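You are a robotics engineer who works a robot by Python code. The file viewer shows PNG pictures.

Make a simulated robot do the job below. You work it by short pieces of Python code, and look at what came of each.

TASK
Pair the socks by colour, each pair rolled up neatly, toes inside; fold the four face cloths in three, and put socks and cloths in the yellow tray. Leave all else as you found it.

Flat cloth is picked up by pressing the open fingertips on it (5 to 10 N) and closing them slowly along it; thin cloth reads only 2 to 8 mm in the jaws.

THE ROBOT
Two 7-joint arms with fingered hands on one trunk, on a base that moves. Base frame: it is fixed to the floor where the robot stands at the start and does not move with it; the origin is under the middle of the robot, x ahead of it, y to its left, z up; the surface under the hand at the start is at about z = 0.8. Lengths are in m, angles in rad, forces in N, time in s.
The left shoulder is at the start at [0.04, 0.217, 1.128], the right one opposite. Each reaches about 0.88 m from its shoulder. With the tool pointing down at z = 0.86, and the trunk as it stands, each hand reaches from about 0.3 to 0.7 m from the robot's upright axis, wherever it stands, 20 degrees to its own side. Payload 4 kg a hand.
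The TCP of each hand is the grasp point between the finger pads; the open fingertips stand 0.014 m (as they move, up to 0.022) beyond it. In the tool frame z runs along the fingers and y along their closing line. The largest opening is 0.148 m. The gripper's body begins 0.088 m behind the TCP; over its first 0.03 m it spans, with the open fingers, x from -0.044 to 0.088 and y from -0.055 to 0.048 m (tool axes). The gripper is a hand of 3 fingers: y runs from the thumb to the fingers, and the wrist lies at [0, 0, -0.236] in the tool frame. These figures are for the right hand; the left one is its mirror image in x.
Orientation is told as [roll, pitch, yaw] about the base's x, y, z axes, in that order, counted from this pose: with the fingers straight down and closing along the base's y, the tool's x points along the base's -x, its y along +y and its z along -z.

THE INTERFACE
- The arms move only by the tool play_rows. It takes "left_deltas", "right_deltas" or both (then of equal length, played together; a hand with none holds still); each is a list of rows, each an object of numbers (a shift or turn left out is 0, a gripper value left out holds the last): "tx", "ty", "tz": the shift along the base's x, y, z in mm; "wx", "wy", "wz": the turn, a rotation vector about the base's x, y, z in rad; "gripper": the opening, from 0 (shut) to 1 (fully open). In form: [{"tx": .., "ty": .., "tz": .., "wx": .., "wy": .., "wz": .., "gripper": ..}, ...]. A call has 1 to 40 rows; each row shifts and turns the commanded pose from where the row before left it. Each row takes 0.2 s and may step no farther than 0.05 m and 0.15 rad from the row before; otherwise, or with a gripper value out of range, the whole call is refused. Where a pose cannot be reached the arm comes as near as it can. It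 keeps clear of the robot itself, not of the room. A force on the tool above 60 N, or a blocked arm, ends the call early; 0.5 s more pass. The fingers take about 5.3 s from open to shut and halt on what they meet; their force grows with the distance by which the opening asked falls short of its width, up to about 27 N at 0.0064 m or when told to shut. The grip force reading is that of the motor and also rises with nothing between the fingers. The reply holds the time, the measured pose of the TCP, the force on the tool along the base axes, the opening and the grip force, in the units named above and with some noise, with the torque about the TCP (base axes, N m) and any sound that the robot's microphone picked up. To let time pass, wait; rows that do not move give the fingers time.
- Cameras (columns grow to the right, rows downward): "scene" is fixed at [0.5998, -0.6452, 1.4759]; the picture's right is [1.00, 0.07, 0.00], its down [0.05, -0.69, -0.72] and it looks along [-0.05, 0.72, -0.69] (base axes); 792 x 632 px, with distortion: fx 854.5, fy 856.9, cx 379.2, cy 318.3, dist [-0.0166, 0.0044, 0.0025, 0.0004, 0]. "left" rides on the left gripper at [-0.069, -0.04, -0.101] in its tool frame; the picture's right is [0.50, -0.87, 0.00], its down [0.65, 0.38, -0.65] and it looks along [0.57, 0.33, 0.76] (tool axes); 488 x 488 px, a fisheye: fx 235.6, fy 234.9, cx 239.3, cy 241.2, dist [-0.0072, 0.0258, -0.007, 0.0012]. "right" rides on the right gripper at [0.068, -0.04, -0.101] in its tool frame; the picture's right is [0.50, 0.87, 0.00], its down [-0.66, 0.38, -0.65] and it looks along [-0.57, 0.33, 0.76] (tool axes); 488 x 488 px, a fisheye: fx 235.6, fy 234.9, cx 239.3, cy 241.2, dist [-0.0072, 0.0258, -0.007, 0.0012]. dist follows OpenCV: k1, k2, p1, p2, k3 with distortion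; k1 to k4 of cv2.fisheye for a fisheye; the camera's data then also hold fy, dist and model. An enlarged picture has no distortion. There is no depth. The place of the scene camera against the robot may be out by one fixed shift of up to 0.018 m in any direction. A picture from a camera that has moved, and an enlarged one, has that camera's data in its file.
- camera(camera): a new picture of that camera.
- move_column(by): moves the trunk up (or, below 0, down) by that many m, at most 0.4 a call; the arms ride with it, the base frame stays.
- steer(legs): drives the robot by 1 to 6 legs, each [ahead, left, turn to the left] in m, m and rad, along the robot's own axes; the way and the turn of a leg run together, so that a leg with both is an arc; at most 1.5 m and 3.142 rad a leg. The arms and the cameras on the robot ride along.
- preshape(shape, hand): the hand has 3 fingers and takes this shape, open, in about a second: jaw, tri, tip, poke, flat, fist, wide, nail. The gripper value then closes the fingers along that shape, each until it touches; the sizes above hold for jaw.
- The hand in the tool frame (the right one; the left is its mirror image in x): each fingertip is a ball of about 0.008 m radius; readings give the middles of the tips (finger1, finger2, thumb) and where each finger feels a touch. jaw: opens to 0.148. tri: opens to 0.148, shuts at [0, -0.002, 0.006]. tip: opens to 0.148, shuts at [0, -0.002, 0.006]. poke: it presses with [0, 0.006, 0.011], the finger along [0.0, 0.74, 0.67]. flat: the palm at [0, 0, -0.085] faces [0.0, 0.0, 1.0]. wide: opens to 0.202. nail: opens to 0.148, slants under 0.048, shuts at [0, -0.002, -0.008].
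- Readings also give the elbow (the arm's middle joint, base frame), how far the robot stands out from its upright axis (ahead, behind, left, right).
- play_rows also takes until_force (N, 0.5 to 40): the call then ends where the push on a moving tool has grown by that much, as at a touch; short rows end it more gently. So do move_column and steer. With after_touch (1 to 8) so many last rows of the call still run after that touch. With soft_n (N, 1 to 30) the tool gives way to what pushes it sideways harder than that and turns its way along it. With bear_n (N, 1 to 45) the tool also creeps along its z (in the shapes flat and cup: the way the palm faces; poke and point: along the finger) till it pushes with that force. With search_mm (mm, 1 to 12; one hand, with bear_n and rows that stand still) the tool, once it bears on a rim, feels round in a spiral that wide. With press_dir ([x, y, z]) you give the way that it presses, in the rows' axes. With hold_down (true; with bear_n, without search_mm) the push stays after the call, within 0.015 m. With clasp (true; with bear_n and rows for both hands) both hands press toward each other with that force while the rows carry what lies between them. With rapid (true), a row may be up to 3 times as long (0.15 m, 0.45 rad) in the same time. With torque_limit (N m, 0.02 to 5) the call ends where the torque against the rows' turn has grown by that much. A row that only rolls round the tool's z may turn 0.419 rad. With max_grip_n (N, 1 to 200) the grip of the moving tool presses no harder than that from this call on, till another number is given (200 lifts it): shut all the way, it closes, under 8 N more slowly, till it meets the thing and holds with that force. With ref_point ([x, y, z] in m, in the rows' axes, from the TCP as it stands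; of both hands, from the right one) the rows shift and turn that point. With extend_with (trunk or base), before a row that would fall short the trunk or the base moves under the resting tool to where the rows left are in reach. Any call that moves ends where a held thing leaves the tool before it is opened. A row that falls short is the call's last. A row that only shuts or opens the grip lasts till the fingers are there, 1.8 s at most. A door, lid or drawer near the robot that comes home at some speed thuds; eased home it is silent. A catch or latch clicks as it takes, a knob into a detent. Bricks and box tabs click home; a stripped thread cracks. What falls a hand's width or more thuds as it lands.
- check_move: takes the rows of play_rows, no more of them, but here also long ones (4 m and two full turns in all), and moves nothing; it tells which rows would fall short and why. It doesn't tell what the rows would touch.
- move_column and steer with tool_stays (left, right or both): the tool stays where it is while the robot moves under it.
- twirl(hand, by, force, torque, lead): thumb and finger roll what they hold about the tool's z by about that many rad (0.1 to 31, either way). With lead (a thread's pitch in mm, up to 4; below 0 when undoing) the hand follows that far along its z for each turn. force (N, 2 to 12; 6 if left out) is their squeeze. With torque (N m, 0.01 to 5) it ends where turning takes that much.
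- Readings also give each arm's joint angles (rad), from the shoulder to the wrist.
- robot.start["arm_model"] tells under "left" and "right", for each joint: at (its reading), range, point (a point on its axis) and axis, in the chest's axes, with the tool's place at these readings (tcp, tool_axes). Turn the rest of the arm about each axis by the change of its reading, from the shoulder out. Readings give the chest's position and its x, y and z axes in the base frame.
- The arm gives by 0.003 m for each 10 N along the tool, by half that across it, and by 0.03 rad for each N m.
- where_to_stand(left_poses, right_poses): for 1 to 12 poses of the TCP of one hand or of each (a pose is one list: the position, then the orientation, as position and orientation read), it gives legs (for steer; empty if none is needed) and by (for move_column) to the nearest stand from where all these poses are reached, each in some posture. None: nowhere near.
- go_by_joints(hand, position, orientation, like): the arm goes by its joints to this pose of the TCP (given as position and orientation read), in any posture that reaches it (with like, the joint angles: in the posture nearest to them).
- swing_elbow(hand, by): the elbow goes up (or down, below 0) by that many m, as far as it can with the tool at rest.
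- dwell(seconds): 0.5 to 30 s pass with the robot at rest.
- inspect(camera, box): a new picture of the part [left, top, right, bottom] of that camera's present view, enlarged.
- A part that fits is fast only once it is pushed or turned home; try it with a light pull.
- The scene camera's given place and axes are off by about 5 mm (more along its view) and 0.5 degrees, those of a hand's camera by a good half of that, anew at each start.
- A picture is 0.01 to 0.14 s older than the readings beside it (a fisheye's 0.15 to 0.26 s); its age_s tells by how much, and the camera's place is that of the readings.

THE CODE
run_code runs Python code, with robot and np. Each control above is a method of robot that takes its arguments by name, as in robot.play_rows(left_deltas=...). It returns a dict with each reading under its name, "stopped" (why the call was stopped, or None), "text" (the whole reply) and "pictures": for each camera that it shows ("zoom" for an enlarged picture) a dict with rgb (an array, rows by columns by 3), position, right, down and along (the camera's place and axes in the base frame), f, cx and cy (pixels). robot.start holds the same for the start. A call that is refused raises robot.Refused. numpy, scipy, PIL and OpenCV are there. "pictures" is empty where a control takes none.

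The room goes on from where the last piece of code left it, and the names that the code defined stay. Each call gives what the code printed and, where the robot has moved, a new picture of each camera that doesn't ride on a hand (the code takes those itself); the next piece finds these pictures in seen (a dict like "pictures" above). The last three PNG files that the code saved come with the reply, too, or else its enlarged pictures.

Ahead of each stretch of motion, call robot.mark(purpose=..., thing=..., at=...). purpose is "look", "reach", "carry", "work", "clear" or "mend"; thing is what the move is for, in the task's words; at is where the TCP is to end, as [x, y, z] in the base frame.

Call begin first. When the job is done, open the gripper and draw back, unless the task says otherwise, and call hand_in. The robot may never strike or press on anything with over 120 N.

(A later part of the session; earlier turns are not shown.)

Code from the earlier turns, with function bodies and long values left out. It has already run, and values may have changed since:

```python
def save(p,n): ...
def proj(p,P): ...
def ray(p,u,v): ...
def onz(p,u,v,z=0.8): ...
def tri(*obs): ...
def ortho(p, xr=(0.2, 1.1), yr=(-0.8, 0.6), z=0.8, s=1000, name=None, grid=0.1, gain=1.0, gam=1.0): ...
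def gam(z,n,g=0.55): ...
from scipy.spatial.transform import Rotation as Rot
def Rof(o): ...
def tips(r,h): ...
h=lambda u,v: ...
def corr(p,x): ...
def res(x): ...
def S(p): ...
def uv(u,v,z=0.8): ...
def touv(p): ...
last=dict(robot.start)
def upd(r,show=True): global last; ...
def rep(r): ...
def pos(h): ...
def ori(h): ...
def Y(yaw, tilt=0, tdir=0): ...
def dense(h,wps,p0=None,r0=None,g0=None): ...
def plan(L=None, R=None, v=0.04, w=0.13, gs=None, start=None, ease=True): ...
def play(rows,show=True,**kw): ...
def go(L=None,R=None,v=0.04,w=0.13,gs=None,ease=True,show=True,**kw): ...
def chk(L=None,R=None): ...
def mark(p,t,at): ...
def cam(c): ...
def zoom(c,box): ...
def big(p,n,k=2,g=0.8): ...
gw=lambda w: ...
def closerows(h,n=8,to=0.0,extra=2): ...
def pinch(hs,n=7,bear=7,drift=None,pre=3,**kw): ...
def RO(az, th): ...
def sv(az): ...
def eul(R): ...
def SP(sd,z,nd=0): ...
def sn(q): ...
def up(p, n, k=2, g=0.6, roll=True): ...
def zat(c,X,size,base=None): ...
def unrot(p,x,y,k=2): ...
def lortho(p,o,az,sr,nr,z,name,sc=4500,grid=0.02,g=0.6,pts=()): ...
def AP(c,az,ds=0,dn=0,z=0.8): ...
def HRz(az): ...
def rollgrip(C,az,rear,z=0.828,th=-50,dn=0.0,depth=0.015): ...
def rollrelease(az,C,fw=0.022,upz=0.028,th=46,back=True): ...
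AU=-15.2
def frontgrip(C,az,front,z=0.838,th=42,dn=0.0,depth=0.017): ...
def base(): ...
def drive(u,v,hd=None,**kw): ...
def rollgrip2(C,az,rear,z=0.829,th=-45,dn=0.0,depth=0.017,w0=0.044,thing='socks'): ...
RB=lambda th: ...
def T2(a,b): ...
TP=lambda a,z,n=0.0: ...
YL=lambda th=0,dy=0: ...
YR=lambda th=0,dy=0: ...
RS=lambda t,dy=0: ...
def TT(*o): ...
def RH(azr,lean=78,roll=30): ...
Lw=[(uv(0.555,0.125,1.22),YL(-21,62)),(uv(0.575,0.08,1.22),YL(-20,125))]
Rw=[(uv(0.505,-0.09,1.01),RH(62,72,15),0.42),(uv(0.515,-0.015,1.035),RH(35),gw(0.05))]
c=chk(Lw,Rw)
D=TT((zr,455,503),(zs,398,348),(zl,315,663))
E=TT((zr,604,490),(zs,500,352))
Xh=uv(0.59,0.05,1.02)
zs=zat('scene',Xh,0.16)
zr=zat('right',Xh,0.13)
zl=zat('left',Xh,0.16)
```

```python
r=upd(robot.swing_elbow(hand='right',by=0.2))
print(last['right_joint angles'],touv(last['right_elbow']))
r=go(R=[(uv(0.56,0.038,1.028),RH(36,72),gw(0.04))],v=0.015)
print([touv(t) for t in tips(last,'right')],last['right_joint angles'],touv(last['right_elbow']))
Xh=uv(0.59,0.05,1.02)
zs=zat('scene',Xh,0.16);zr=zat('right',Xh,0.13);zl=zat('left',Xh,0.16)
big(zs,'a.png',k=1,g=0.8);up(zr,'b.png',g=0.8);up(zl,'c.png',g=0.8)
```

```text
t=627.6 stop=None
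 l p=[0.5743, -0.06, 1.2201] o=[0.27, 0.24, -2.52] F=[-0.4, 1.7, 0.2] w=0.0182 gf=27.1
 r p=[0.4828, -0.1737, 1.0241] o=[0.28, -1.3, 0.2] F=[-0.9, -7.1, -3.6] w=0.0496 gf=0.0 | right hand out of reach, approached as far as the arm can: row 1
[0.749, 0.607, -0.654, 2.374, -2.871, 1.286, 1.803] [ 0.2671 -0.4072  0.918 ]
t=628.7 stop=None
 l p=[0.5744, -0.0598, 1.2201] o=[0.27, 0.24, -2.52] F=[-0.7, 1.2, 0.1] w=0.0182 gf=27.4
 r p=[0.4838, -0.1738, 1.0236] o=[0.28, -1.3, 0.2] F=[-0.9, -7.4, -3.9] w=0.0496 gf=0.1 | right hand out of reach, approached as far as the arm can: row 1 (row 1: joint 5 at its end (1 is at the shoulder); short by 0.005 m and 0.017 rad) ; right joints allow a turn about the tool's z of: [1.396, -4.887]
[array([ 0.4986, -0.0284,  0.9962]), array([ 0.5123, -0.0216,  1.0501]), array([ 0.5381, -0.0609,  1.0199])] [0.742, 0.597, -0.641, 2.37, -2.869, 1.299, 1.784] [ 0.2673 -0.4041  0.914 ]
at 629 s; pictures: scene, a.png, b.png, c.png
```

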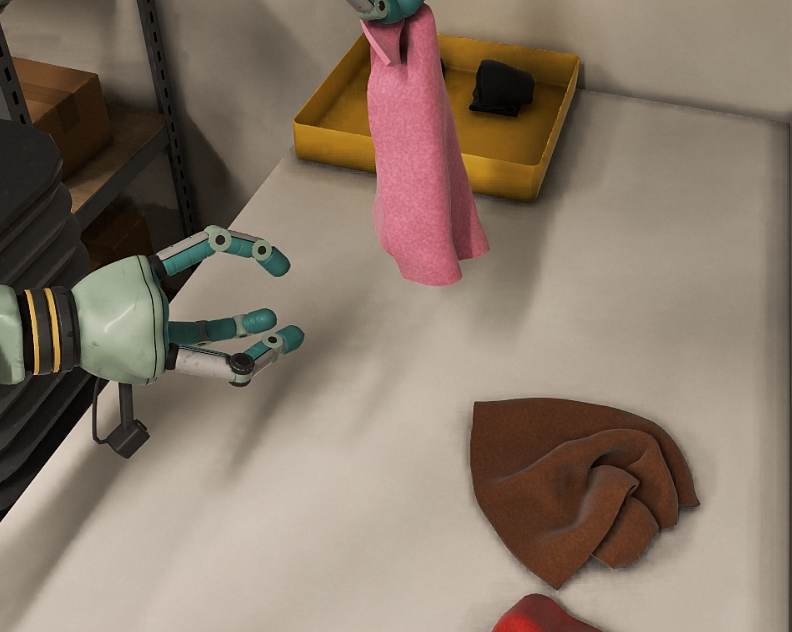

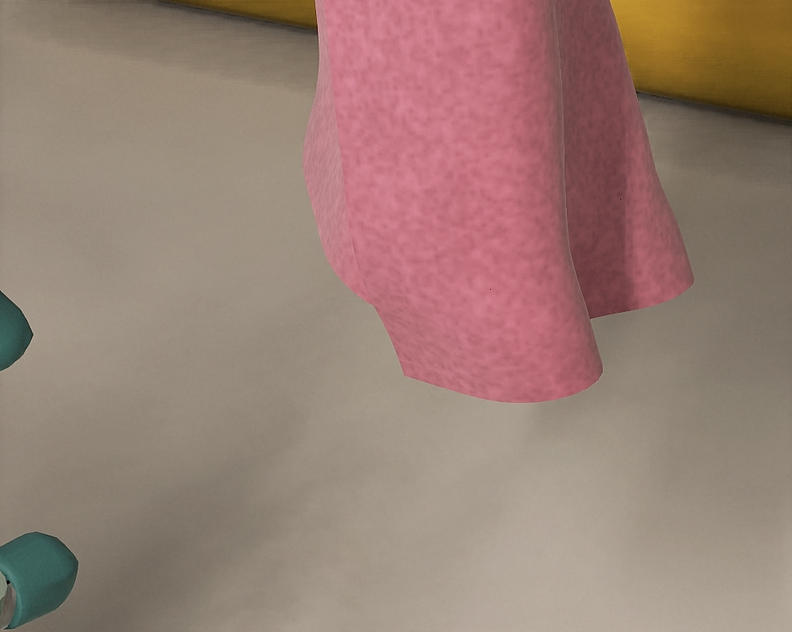

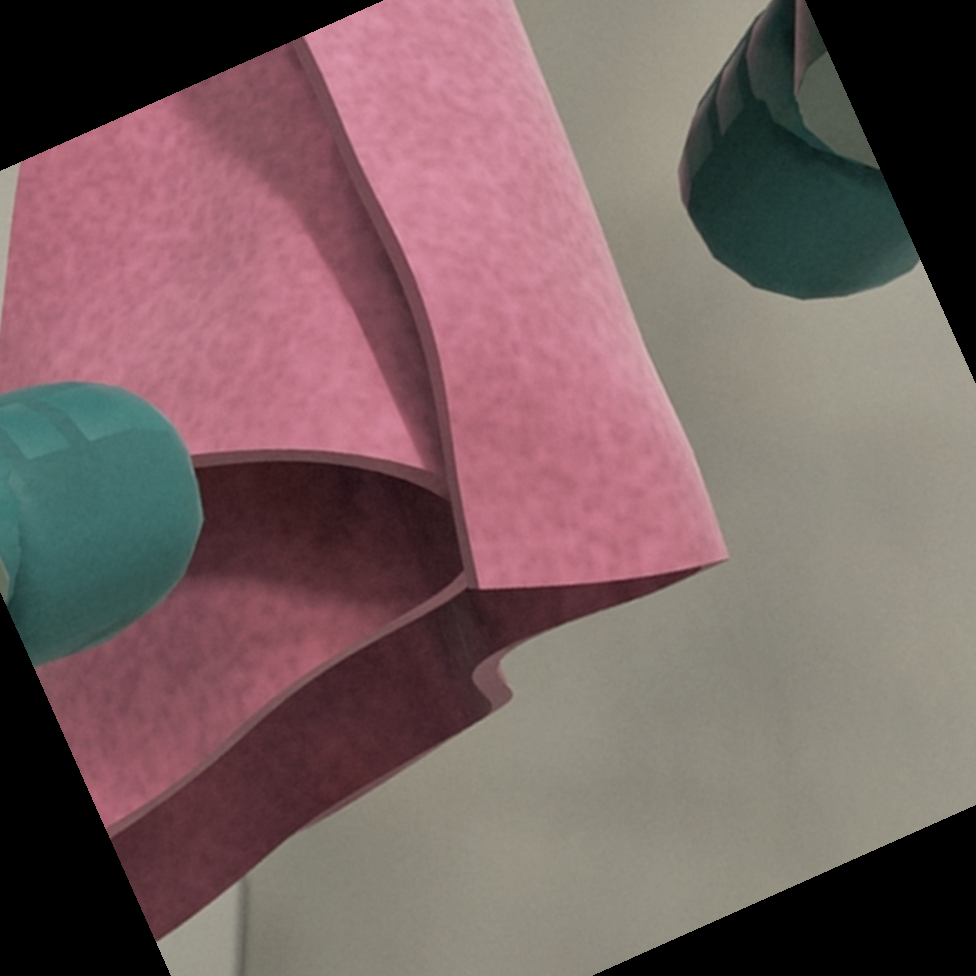

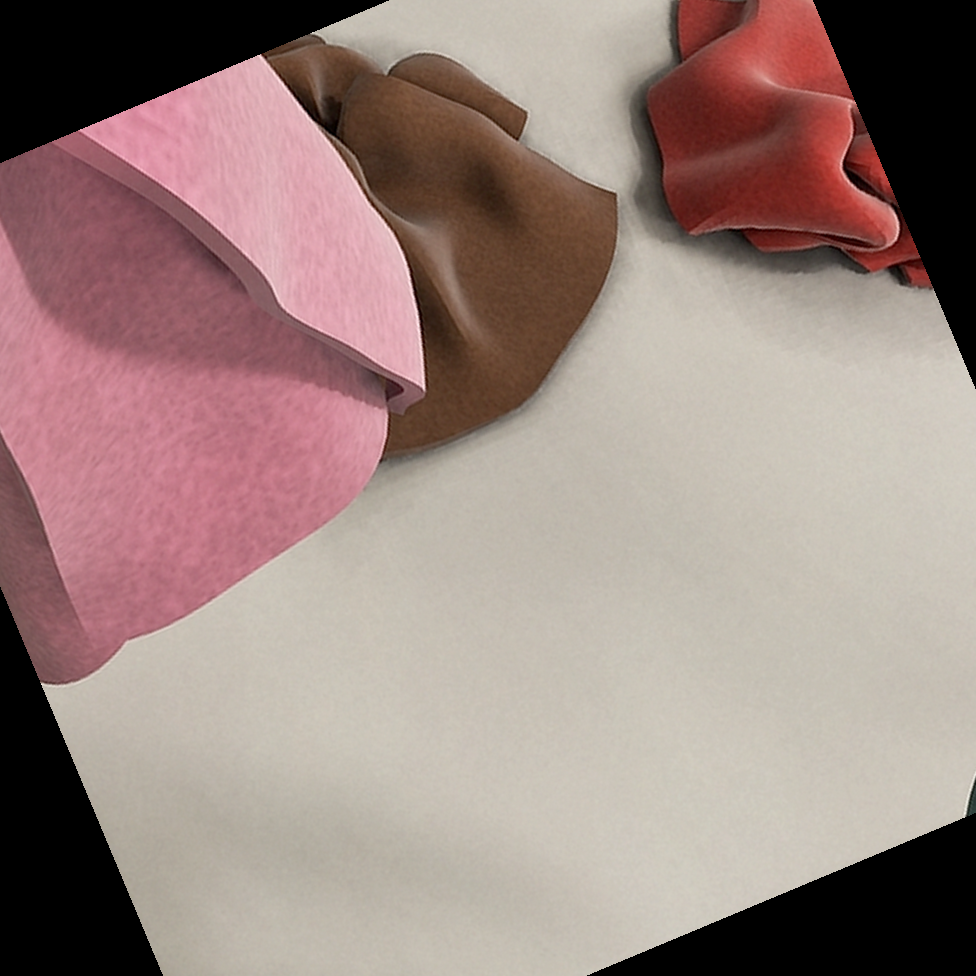

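```python
AM=robot.start['arm_model']
def FK(h,q,chest=None,full=False):
    m=AM[h];Rm=np.eye(3);t=np.zeros(3);pts=[]
    for i in range(7):
        a=np.array(m['axis'][i]);p=np.array(m['point'][i])
        pts.append(Rm@p+t)
        Ri=Rot.from_rotvec(a/np.linalg.norm(a)*(q[i]-m['at'][i])).as_matrix()
        t=Rm@(p-Ri@p)+t;Rm=Rm@Ri
    P=Rm@np.array(m['tcp'])+t;A=Rm@np.array(m['tool_axes']).T
    cp,ca=chest or (np.array(last['chest position']),np.array(last['chest axes']).T)
    if full: return cp+ca@P,ca@A,[cp+ca@x for x in pts]
    return cp+ca@P,ca@A
T0=np.diag([-1.,1,-1])
def toolM(R): return R.as_matrix()@T0
q=np.array(last['right_joint angles']);P,A,pts=FK('right',q,full=True)
print(P,pos('right'),np.round(A-toolM(ori('right')),3),touv(pts[3]),touv(last['right_elbow']))
from scipy.optimize import least_squares
def IK(h,P,R,q0,ez=None,chest=None,bound=False):
    M=toolM(R)
    def f(q):
        p,a,pts=FK(h,q,chest,True)
        e=[*(p-P)*10,*Rot.from_matrix(a@M.T).as_rotvec()*2,*(q-q0)*0.01]
        if ez is not None: e.append((pts[3][2]-ez)*3)
        return np.array(e)
    rg=np.array(AM[h]['range'])
    r=least_squares(f,np.clip(q0,rg[:,0]+1e-3,rg[:,1]-1e-3),bounds=(rg[:,0],rg[:,1]) if bound else (-np.inf,np.inf))
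    p,a,pts=FK(h,r.x,chest,True)
    return r.x,np.linalg.norm(p-P),pts
for name,P_,R_ in [('now',pos('right'),ori('right')),('goal',uv(0.609,0.047,1.025),RH(36,72)),('goal60',uv(0.609,0.047,1.025),RH(40,58))]:
    qq=q.copy()
    for ez in (0.87,0.92,1.0,1.1,1.2,1.3):
        qq,e,pts=IK('right',P_,R_,qq,ez);print(name,ez,np.round(qq,2),round(e,4),touv(pts[3]))
```

```text
[ 0.47890789 -0.17260574  1.02661859] [ 0.4838 -0.1738  1.0236] [[ 0.002 -0.001  0.   ]
 [-0.001 -0.     0.   ]
 [-0.001 -0.002  0.001]] [ 0.2671 -0.4051  0.9143] [ 0.2673 -0.4041  0.914 ]
now 0.87 [ 0.62  0.43 -0.43  2.35 -2.88  1.47  1.5 ] 0.0 [ 0.2576 -0.3541  0.8701]
now 0.92 [ 0.76  0.61 -0.67  2.35 -2.86  1.26  1.82] 0.0 [ 0.2681 -0.41    0.9199]
now 1.0 [ 1.03  0.79 -1.07  2.35 -2.94  1.04  2.24] 0.0 [ 0.2823 -0.4565  0.9999]
now 1.1 [ 1.47  0.86 -1.62  2.35 -3.18  0.88  2.77] 0.0 [ 0.2976 -0.4724  1.0999]
now 1.2 [ 1.89  0.76 -2.17  2.35 -3.54  0.88  3.33] 0.0 [ 0.3106 -0.4494  1.1999]
now 1.3 [ 2.2   0.49 -2.64  2.35 -3.94  1.07  3.87] 0.0 [ 0.3204 -0.3729  1.2999]
goal 0.87 [ 0.71 -0.07 -0.38  1.97 -3.29  1.63  1.11] 0.0 [ 0.2947 -0.1781  0.8704]
goal 0.92 [ 0.89  0.23 -0.73  1.97 -3.14  1.42  1.63] 0.0 [ 0.3322 -0.2779  0.9199]
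goal 1.0 [ 1.15  0.42 -1.11  1.97 -3.07  1.22  2.09] 0.0 [ 0.3584 -0.3371  0.9999]
goal 1.1 [ 1.49  0.49 -1.56  1.97 -3.1   1.05  2.6 ] 0.0 [ 0.3735 -0.3589  1.0999]
goal 1.2 [ 1.82  0.42 -2.    1.97 -3.23  0.93  3.13] 0.0 [ 0.3747 -0.3394  1.1999]
goal 1.3 [ 2.13  0.19 -2.47  1.97 -3.49  0.92  3.82] 0.0 [ 0.3572 -0.2645  1.2999]
goal60 0.87 [ 0.81 -0.22 -0.21  1.87 -3.53  2.1   0.69] 0.0026 [ 0.3147 -0.1279  0.906 ]
goal60 0.92 [ 0.89 -0.04 -0.4   1.85 -3.31  1.98  0.98] 0.0 [ 0.3371 -0.1864  0.9199]
goal60 1.0 [ 1.15  0.3  -0.89  1.85 -2.86  1.55  1.64] 0.0 [ 0.3697 -0.3009  0.9999]
goal60 1.1 [ 1.47  0.45 -1.36  1.85 -2.64  1.17  2.1 ] 0.0 [ 0.3789 -0.3454  1.0999]
goal60 1.2 [ 1.8   0.44 -1.82  1.85 -2.56  0.83  2.55] 0.0 [ 0.3731 -0.3436  1.1999]
goal60 1.3 [ 2.13  0.28 -2.3   1.85 -2.79  0.51  3.29] 0.0 [ 0.3516 -0.293   1.2998]
at 629 s; pictures: none, as the robot has not moved
```

```python
for lean in (45,55,65,78,90):
    s_=''
    for azr in (20,35,50,65):
        qq=q.copy();o=[]
        for ez in (0.95,1.03,1.11):
            qq,e,pts=IK('right',uv(0.609,0.047,1.025),RH(azr,lean),qq,ez);o.append(qq[4])
        s_+='  az%d %s q7=%.2f'%(azr,np.round(o,2),qq[6])
    print(lean,s_)
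```

```text
45   az20 [-4.15 -3.28 -2.86] q7=2.06  az35 [-3.86 -2.96 -2.59] q7=1.88  az50 [-3.64 -2.68 -2.29] q7=1.58  az65 [-3.45 -2.49 -2.  ] q7=1.15
55   az20 [-3.65 -3.25 -2.98] q7=2.28  az35 [-3.26 -2.89 -2.69] q7=2.14  az50 [-2.96 -2.53 -2.31] q7=1.82  az65 [-2.93 -2.21 -1.84] q7=1.27
65   az20 [-3.54 -3.33 -3.18] q7=2.49  az35 [-3.12 -2.97 -2.91] q7=2.43  az50 [-2.71 -2.52 -2.47] q7=2.13  az65 [-2.4  -2.   -1.69] q7=1.34
78   az20 [-3.62 -3.57 -3.51] q7=2.75  az35 [-3.2  -3.25 -3.34] q7=2.85  az50 [-2.64 -2.76 -3.11] q7=2.85  az65 [-2.03 -1.73 -1.2 ] q7=1.09
90   az20 [-3.85 -3.87 -3.85] q7=2.95  az35 [-3.5  -3.68 -3.81] q7=3.20  az50 [-2.87 -3.5  -3.96] q7=3.60  az65 [-1.6  -0.47  1.28] q7=-1.52
at 629 s; pictures: none, as the robot has not moved
```

```python
Lw=[(uv(0.57,0.088,1.22),YL(-20,130)),(uv(0.565,0.075,1.22),YL(-20,143))]
Rw=[(uv(0.52,-0.035,1.03),RH(50,70),gw(0.044)),(uv(0.556,0.012,1.033),RH(52,64),gw(0.04))]
r=go(L=Lw,R=Rw,v=0.015,w=0.08)
robot.dwell(seconds=0.6)
print([touv(t) for t in tips(last,'right')],last['right_joint angles'],touv(last['right_elbow']))
Xh=uv(0.60,0.045,1.02)
zs=zat('scene',Xh,0.16);zr=zat('right',Xh,0.13);zl=zat('left',Xh,0.16)
big(zs,'a.png',k=1,g=0.8);up(zr,'b.png',g=0.8);up(zl,'c.png',g=0.8)
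```

```text
t=631.6 stop=None
 l p=[0.5651, -0.0759, 1.2199] o=[0.35, 0.04, -1.95] F=[-0.2, 0.8, -0.2] w=0.0179 gf=27.2
 r p=[0.5405, -0.1334, 1.0337] o=[0.01, -1.12, 0.63] F=[-0.5, -7.0, -2.8] w=0.0414 gf=0.2 | left joints allow a turn about the tool's z of: [6.283, -0.175] ; right joints allow a turn about the tool's z of: [1.92, -5.934]
[array([0.5414, 0.0172, 1.0089]), array([0.5557, 0.0344, 1.0532]), array([ 5.8260e-01, -9.0000e-04,  1.0309e+00])] [1.045, 0.489, -0.792, 2.065, -2.595, 1.368, 1.546] [ 0.3369 -0.3665  0.98  ]
at 633 s; pictures: scene, a.png, b.png, c.png
```

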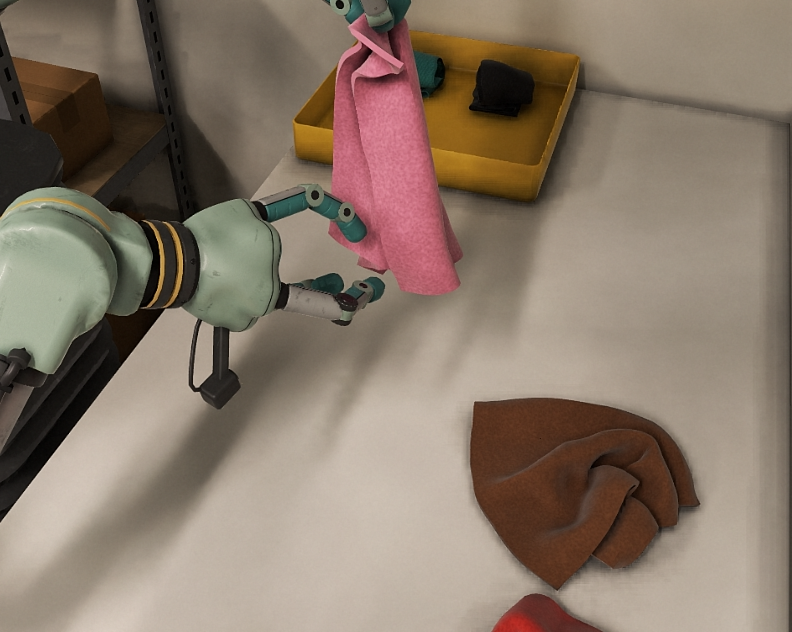

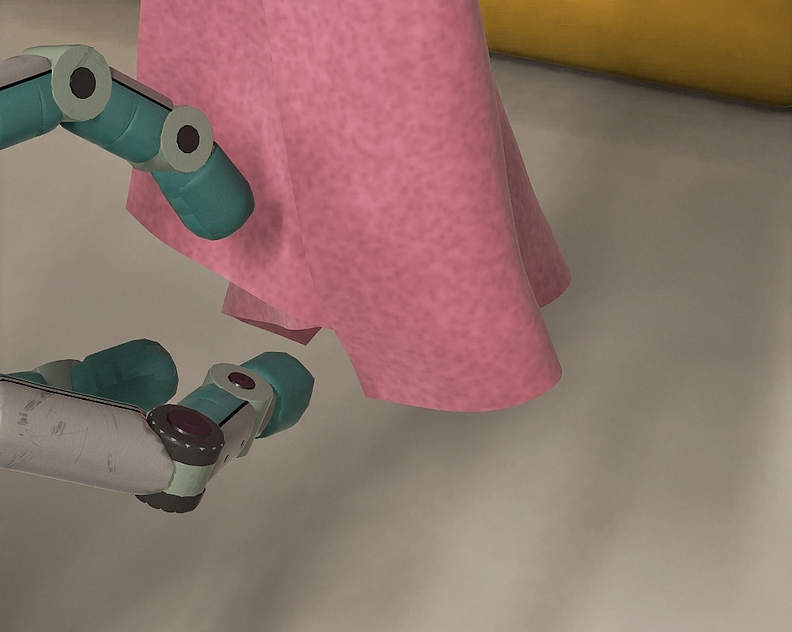

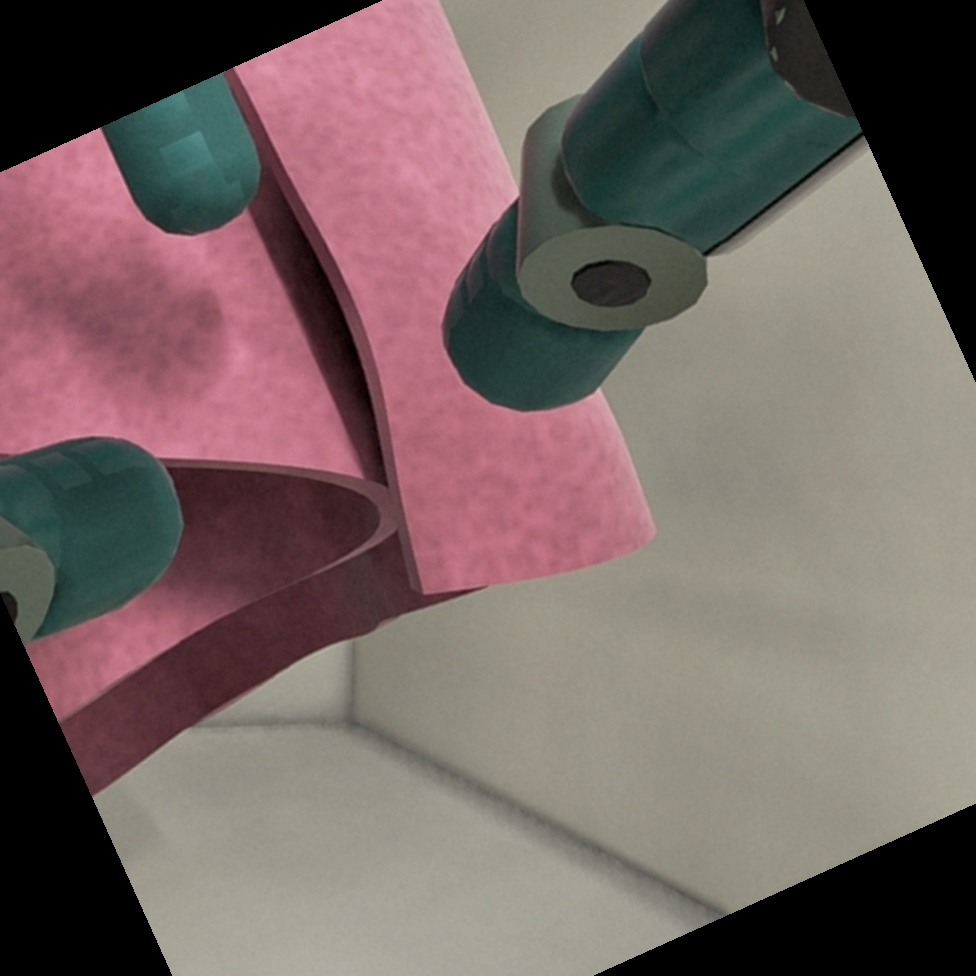

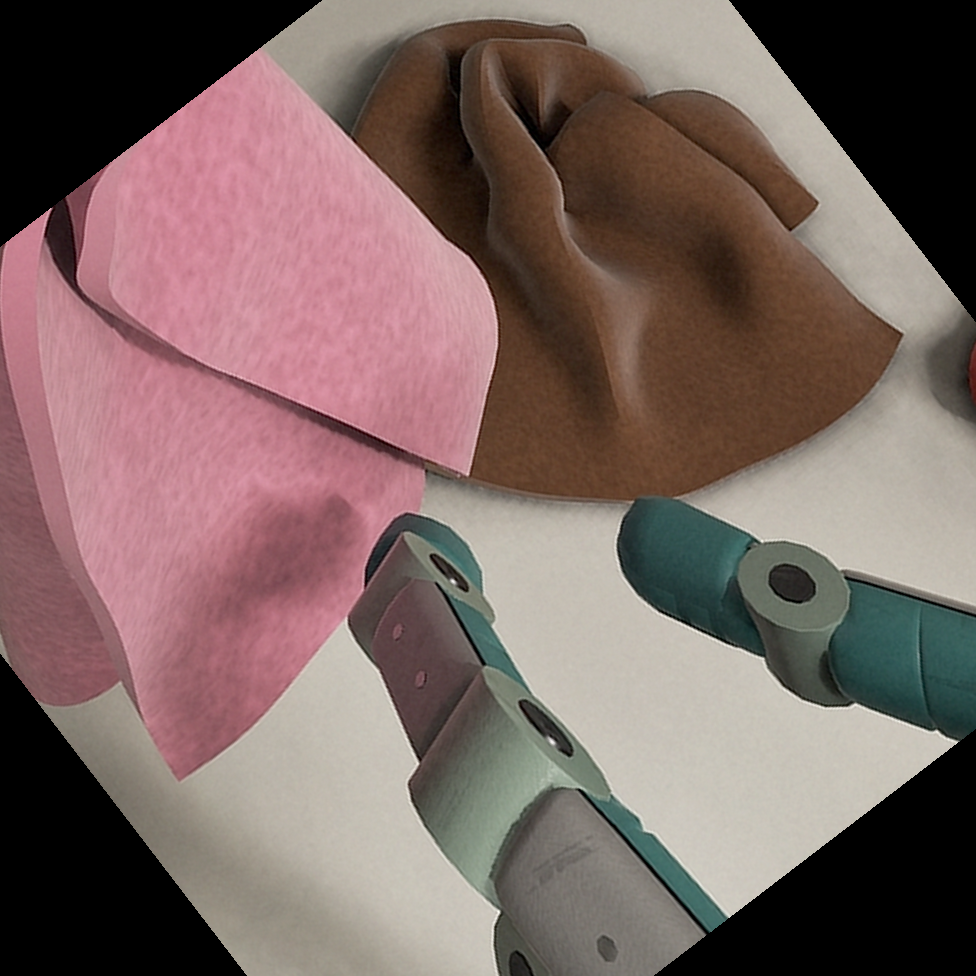

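```python
D=TT((zr,422,593),(zs,366,397),(zl,470,476))
E=TT((zr,655,535),(zs,562,375))
Ap=TT((zr,398,510),(zs,330,328),(zl,424,480))
Bc=TT((zs,127,210),(zl,180,780))
Eu=TT((zr,330,262),(zl,300,405))
Bw=TT((zr,200,463),(zl,385,560))
```

```text
[0.595  0.0361 0.9986] [0.0004 0.0005 0.0004] d 0.227
[0.6439 0.0474 1.008 ] [0.0022 0.0022] d 0.228
[0.5871 0.0413 1.0119] [0.0061 0.0046 0.0022] d 0.212
[0.5163 0.0717 1.0141] [0.0002 0.0002] d 0.212
[0.5834 0.0615 1.0482] [0.0067 0.0067] d 0.173
[0.5653 0.0468 1.0156] [0.0016 0.0016] d 0.206
at 633 s; pictures: none, as the robot has not moved
```

```python
r=go(R=[(uv(0.568,0.040,1.027),None),(uv(0.584,0.049,1.025),None)],v=0.005)
print([touv(t) for t in tips(last,'right')])
Xh=uv(0.60,0.05,1.02)
zs=zat('scene',Xh,0.16);zr=zat('right',Xh,0.11);zl=zat('left',Xh,0.16)
big(zs,'a.png',k=1,g=0.8);up(zr,'b.png',g=0.8);up(zl,'c.png',g=0.8)
```

```text
t=635.6 stop=None
 l p=[0.5647, -0.0756, 1.2195] o=[0.35, 0.04, -1.95] F=[0.0, 0.8, 0.0] w=0.0169 gf=27.1
 r p=[0.5767, -0.1056, 1.0252] o=[0.01, -1.12, 0.63] F=[-1.0, -5.9, -3.0] w=0.0414 gf=0.2 | right joints allow a turn about the tool's z of: [1.92, -5.934]
[array([0.5691, 0.0536, 1.0004]), array([0.5833, 0.0707, 1.0447]), array([0.6103, 0.0354, 1.0224])]
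at 636 s; pictures: scene, a.png, b.png, c.png
```

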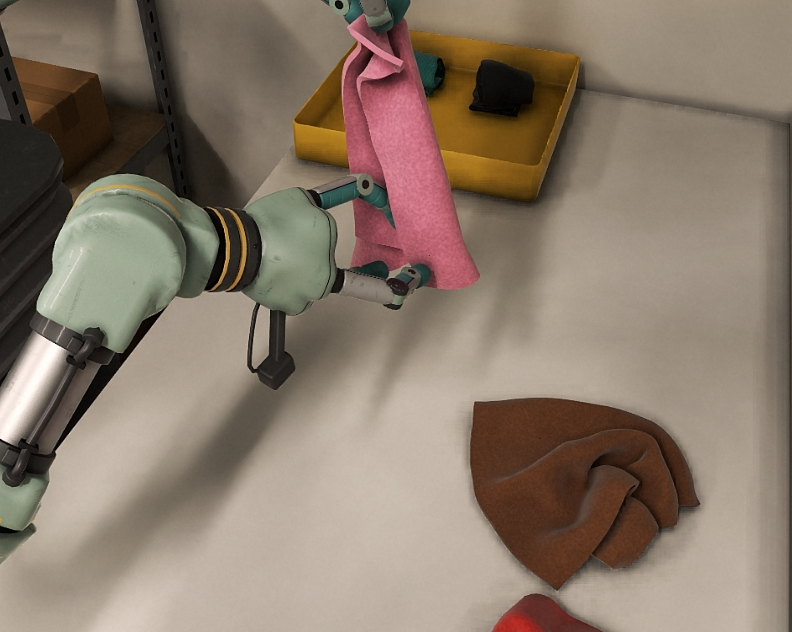

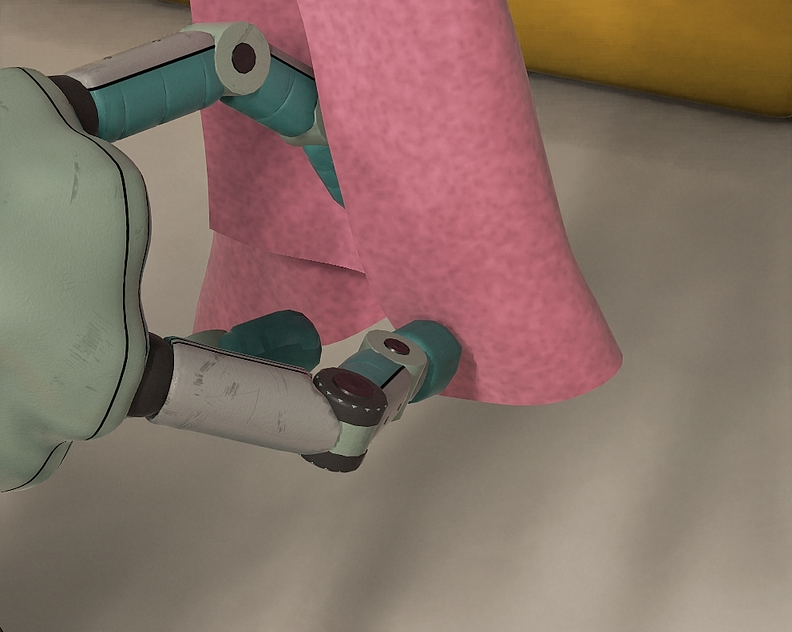

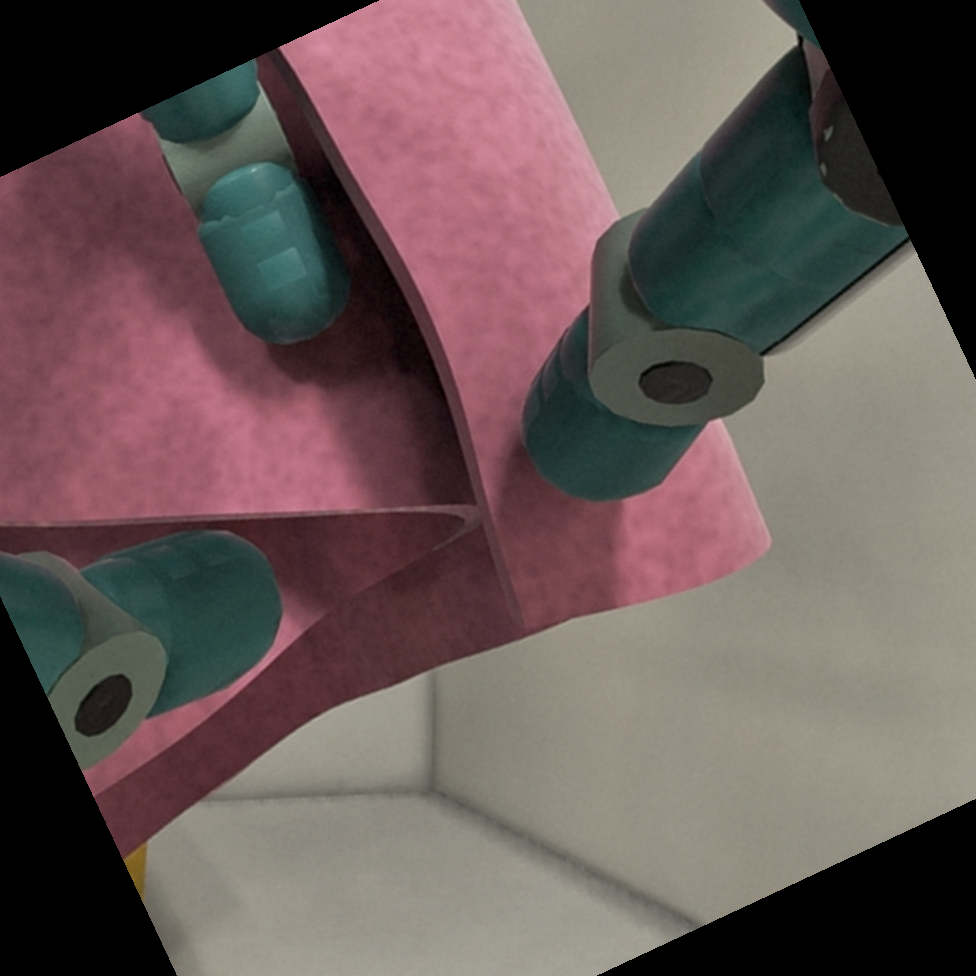

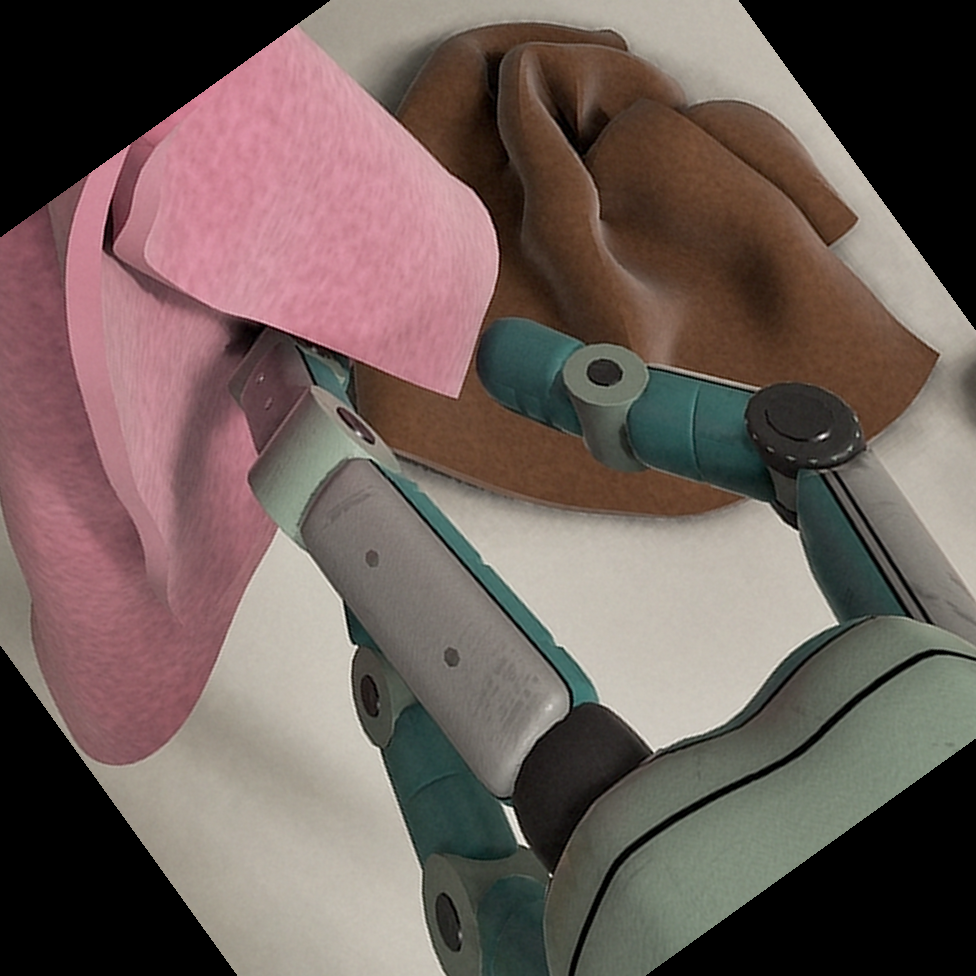

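```python
D=TT((zr,524,626),(zl,458,398))
E=TT((zr,770,543),(zs,622,362))
Ap=TT((zr,480,515),(zl,357,385))
```

```text
[0.6102 0.0475 0.9983] [0.0006 0.0006] d 0.227
[0.658  0.0565 1.0123] [0.0024 0.0024] d 0.228
[0.6049 0.0639 1.0113] [0.0076 0.0076] d 0.212
at 636 s; pictures: none, as the robot has not moved
```

```python
r=go(R=[(uv(0.623,0.055,1.019),None)],v=0.006)
print([touv(t) for t in tips(last,'right')])
Xh=uv(0.625,0.055,1.02)
zs=zat('scene',Xh,0.16);zr=zat('right',Xh,0.11);zl=zat('left',Xh,0.16)
big(zs,'a.png',k=1,g=0.8);up(zr,'b.png',g=0.8);up(zl,'c.png',g=0.8)
```

```text
t=638.3 stop=None
 l p=[0.5647, -0.0755, 1.2196] o=[0.35, 0.04, -1.95] F=[-0.2, 1.0, 0.3] w=0.0169 gf=27.0
 r p=[0.6151, -0.1107, 1.0188] o=[0.01, -1.12, 0.63] F=[-0.5, -6.6, -2.8] w=0.0414 gf=0.1 | right joints allow a turn about the tool's z of: [1.92, -6.109]
[array([0.6075, 0.0587, 0.994 ]), array([0.6217, 0.0758, 1.0383]), array([0.6487, 0.0405, 1.016 ])]
at 640 s; pictures: scene, a.png, b.png, c.png
```

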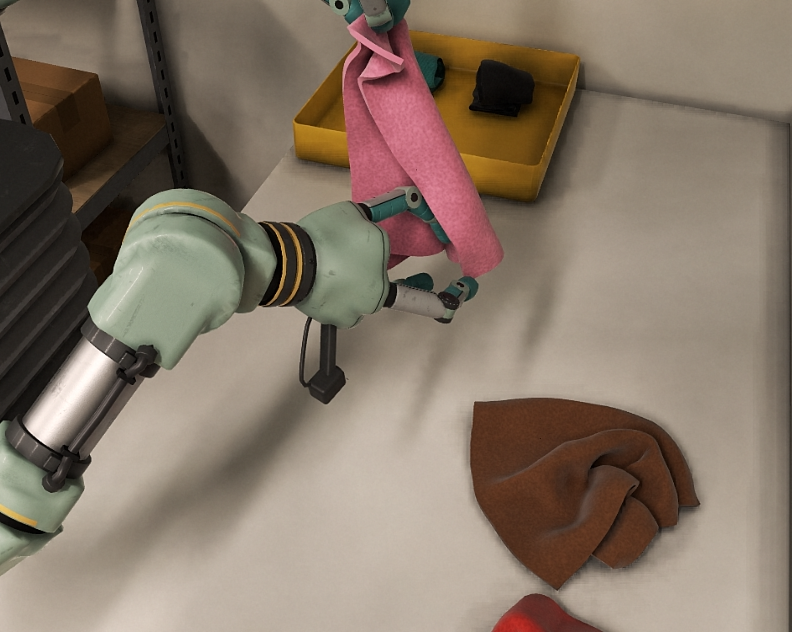

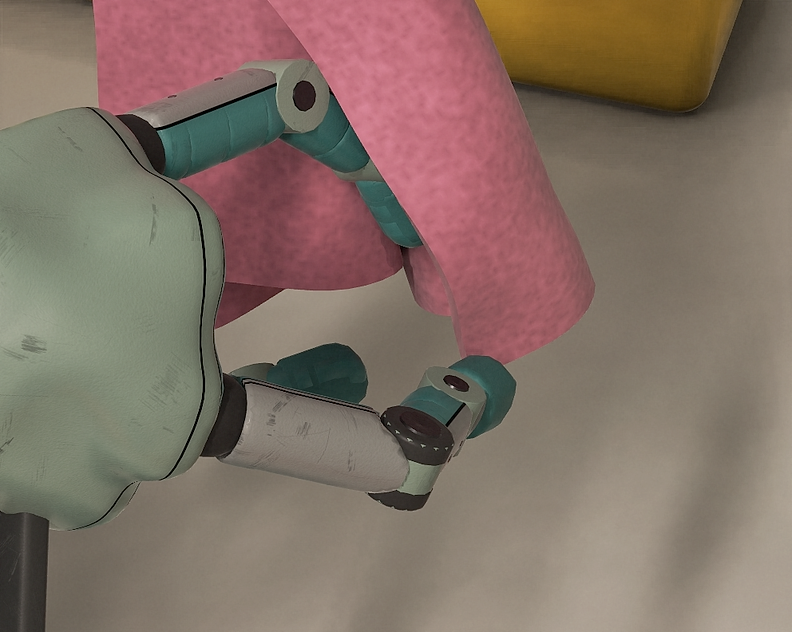

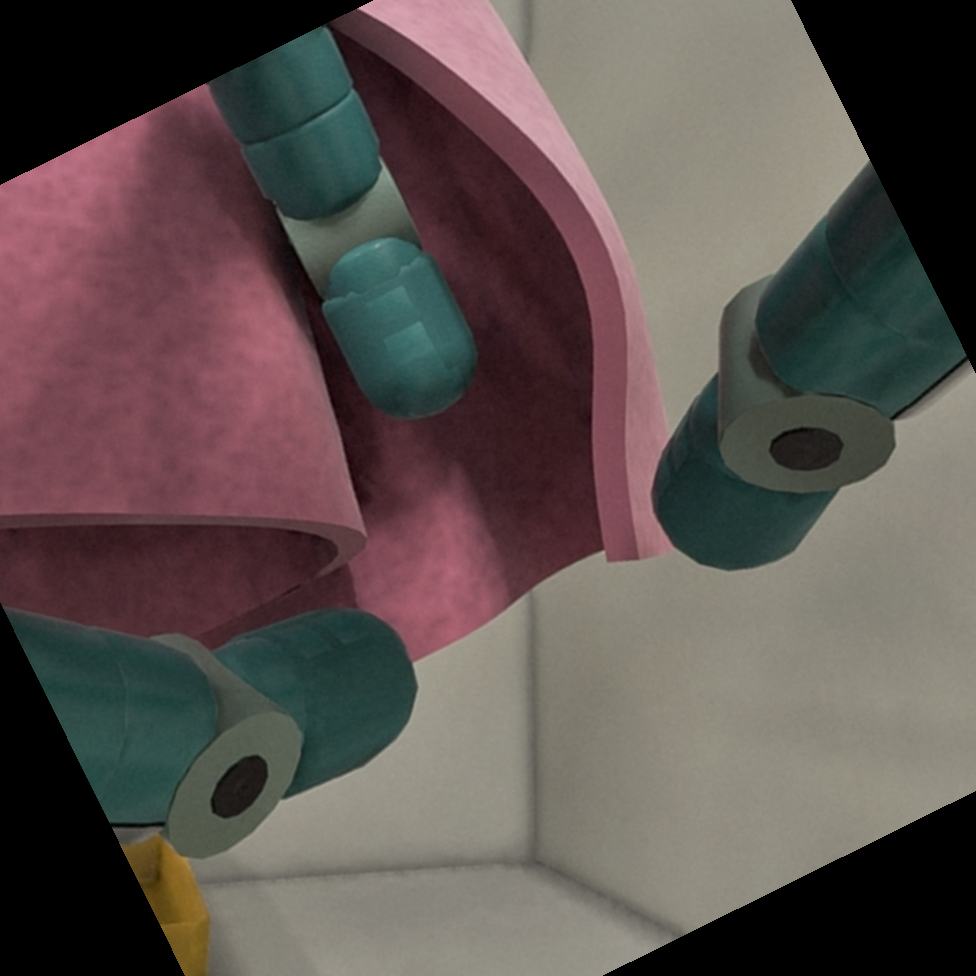

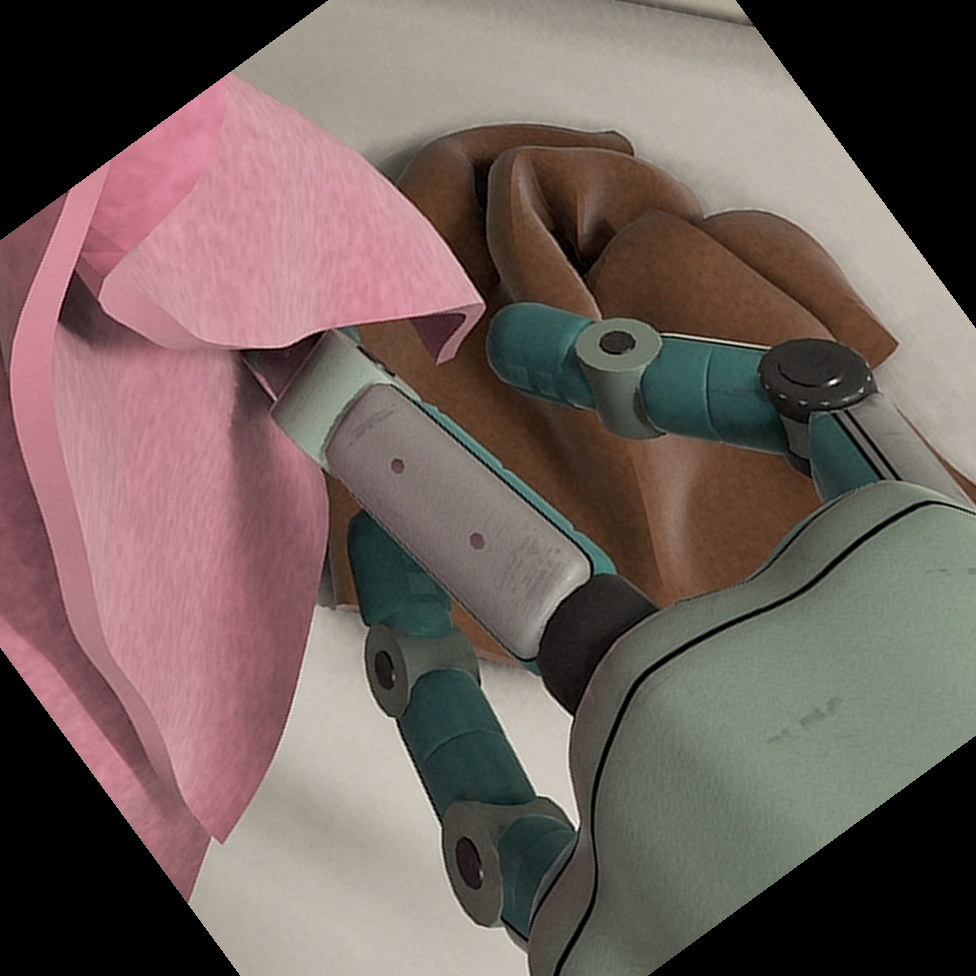

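```python
D=TT((zr,620,560),(zl,446,361),(zs,463,362))
Eb=TT((zr,610,290),(zl,478,305),(zs,445,285))
E=TT((zs,594,288),(zr,668,430))
Ap=TT((zr,365,538),(zs,402,268),(zl,328,500))
for X in (D,Eb,E,Ap): print(np.round(toolM(ori('right')).T@(X-pos('right')),4))
print(last['right_fingertips'])
```

```text
[0.6441 0.0549 1.01  ] [0.0015 0.0007 0.0013] d 0.225
[0.6396 0.0461 1.0433] [0.0012 0.0017 0.0016] d 0.194
[0.6684 0.0731 1.0305] [0.0035 0.0035] d 0.216
[0.6136 0.0743 1.0128] [0.0017 0.0085 0.0096] d 0.213
[ 0.0019 -0.0167  0.0161]
[-0.0238 -0.0183 -0.0071]
[-0.0294 -0.0244  0.0335]
[0.0011 0.0193 0.0117]
[[0.025, 0.0144, 0.0055], [-0.0246, 0.014, 0.0061], [0.0001, -0.0291, 0.0058]]
at 640 s; pictures: none, as the robot has not moved
```

```python
Pn=pos('right')+toolM(ori('right'))@np.array([-0.010,-0.005,0.008])
r=go(L=[(uv(0.582,0.072,1.218),None)],R=[(Pn,RH(54,74,48))],v=0.004,w=0.05)
print([touv(t) for t in tips(last,'right')],last['right_joint angles'])
Xh=uv(0.635,0.055,1.025)
zs=zat('scene',Xh,0.16);zr=zat('right',Xh,0.11);zl=zat('left',Xh,0.16)
big(zs,'a.png',k=1,g=0.8);up(zr,'b.png',g=0.8);up(zl,'c.png',g=0.8)
```

```text
t=642.8 stop=None
 l p=[0.5808, -0.0836, 1.218] o=[0.35, 0.04, -1.95] F=[-0.3, 0.7, 0.4] w=0.0169 gf=27.3
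 r p=[0.6275, -0.109, 1.0237] o=[-0.81, -1.15, 1.54] F=[-1.4, -7.7, -3.7] w=0.0414 gf=0.0 | left joints allow a turn about the tool's z of: [6.283, -0.175] ; right joints allow a turn about the tool's z of: [2.618, -5.411]
[array([0.6277, 0.0606, 0.9951]), array([0.6237, 0.0807, 1.0402]), array([0.6613, 0.0497, 1.0306])] [1.035, 0.37, -0.848, 1.721, -2.435, 0.946, 1.114]
at 643 s; pictures: scene, a.png, b.png, c.png
```

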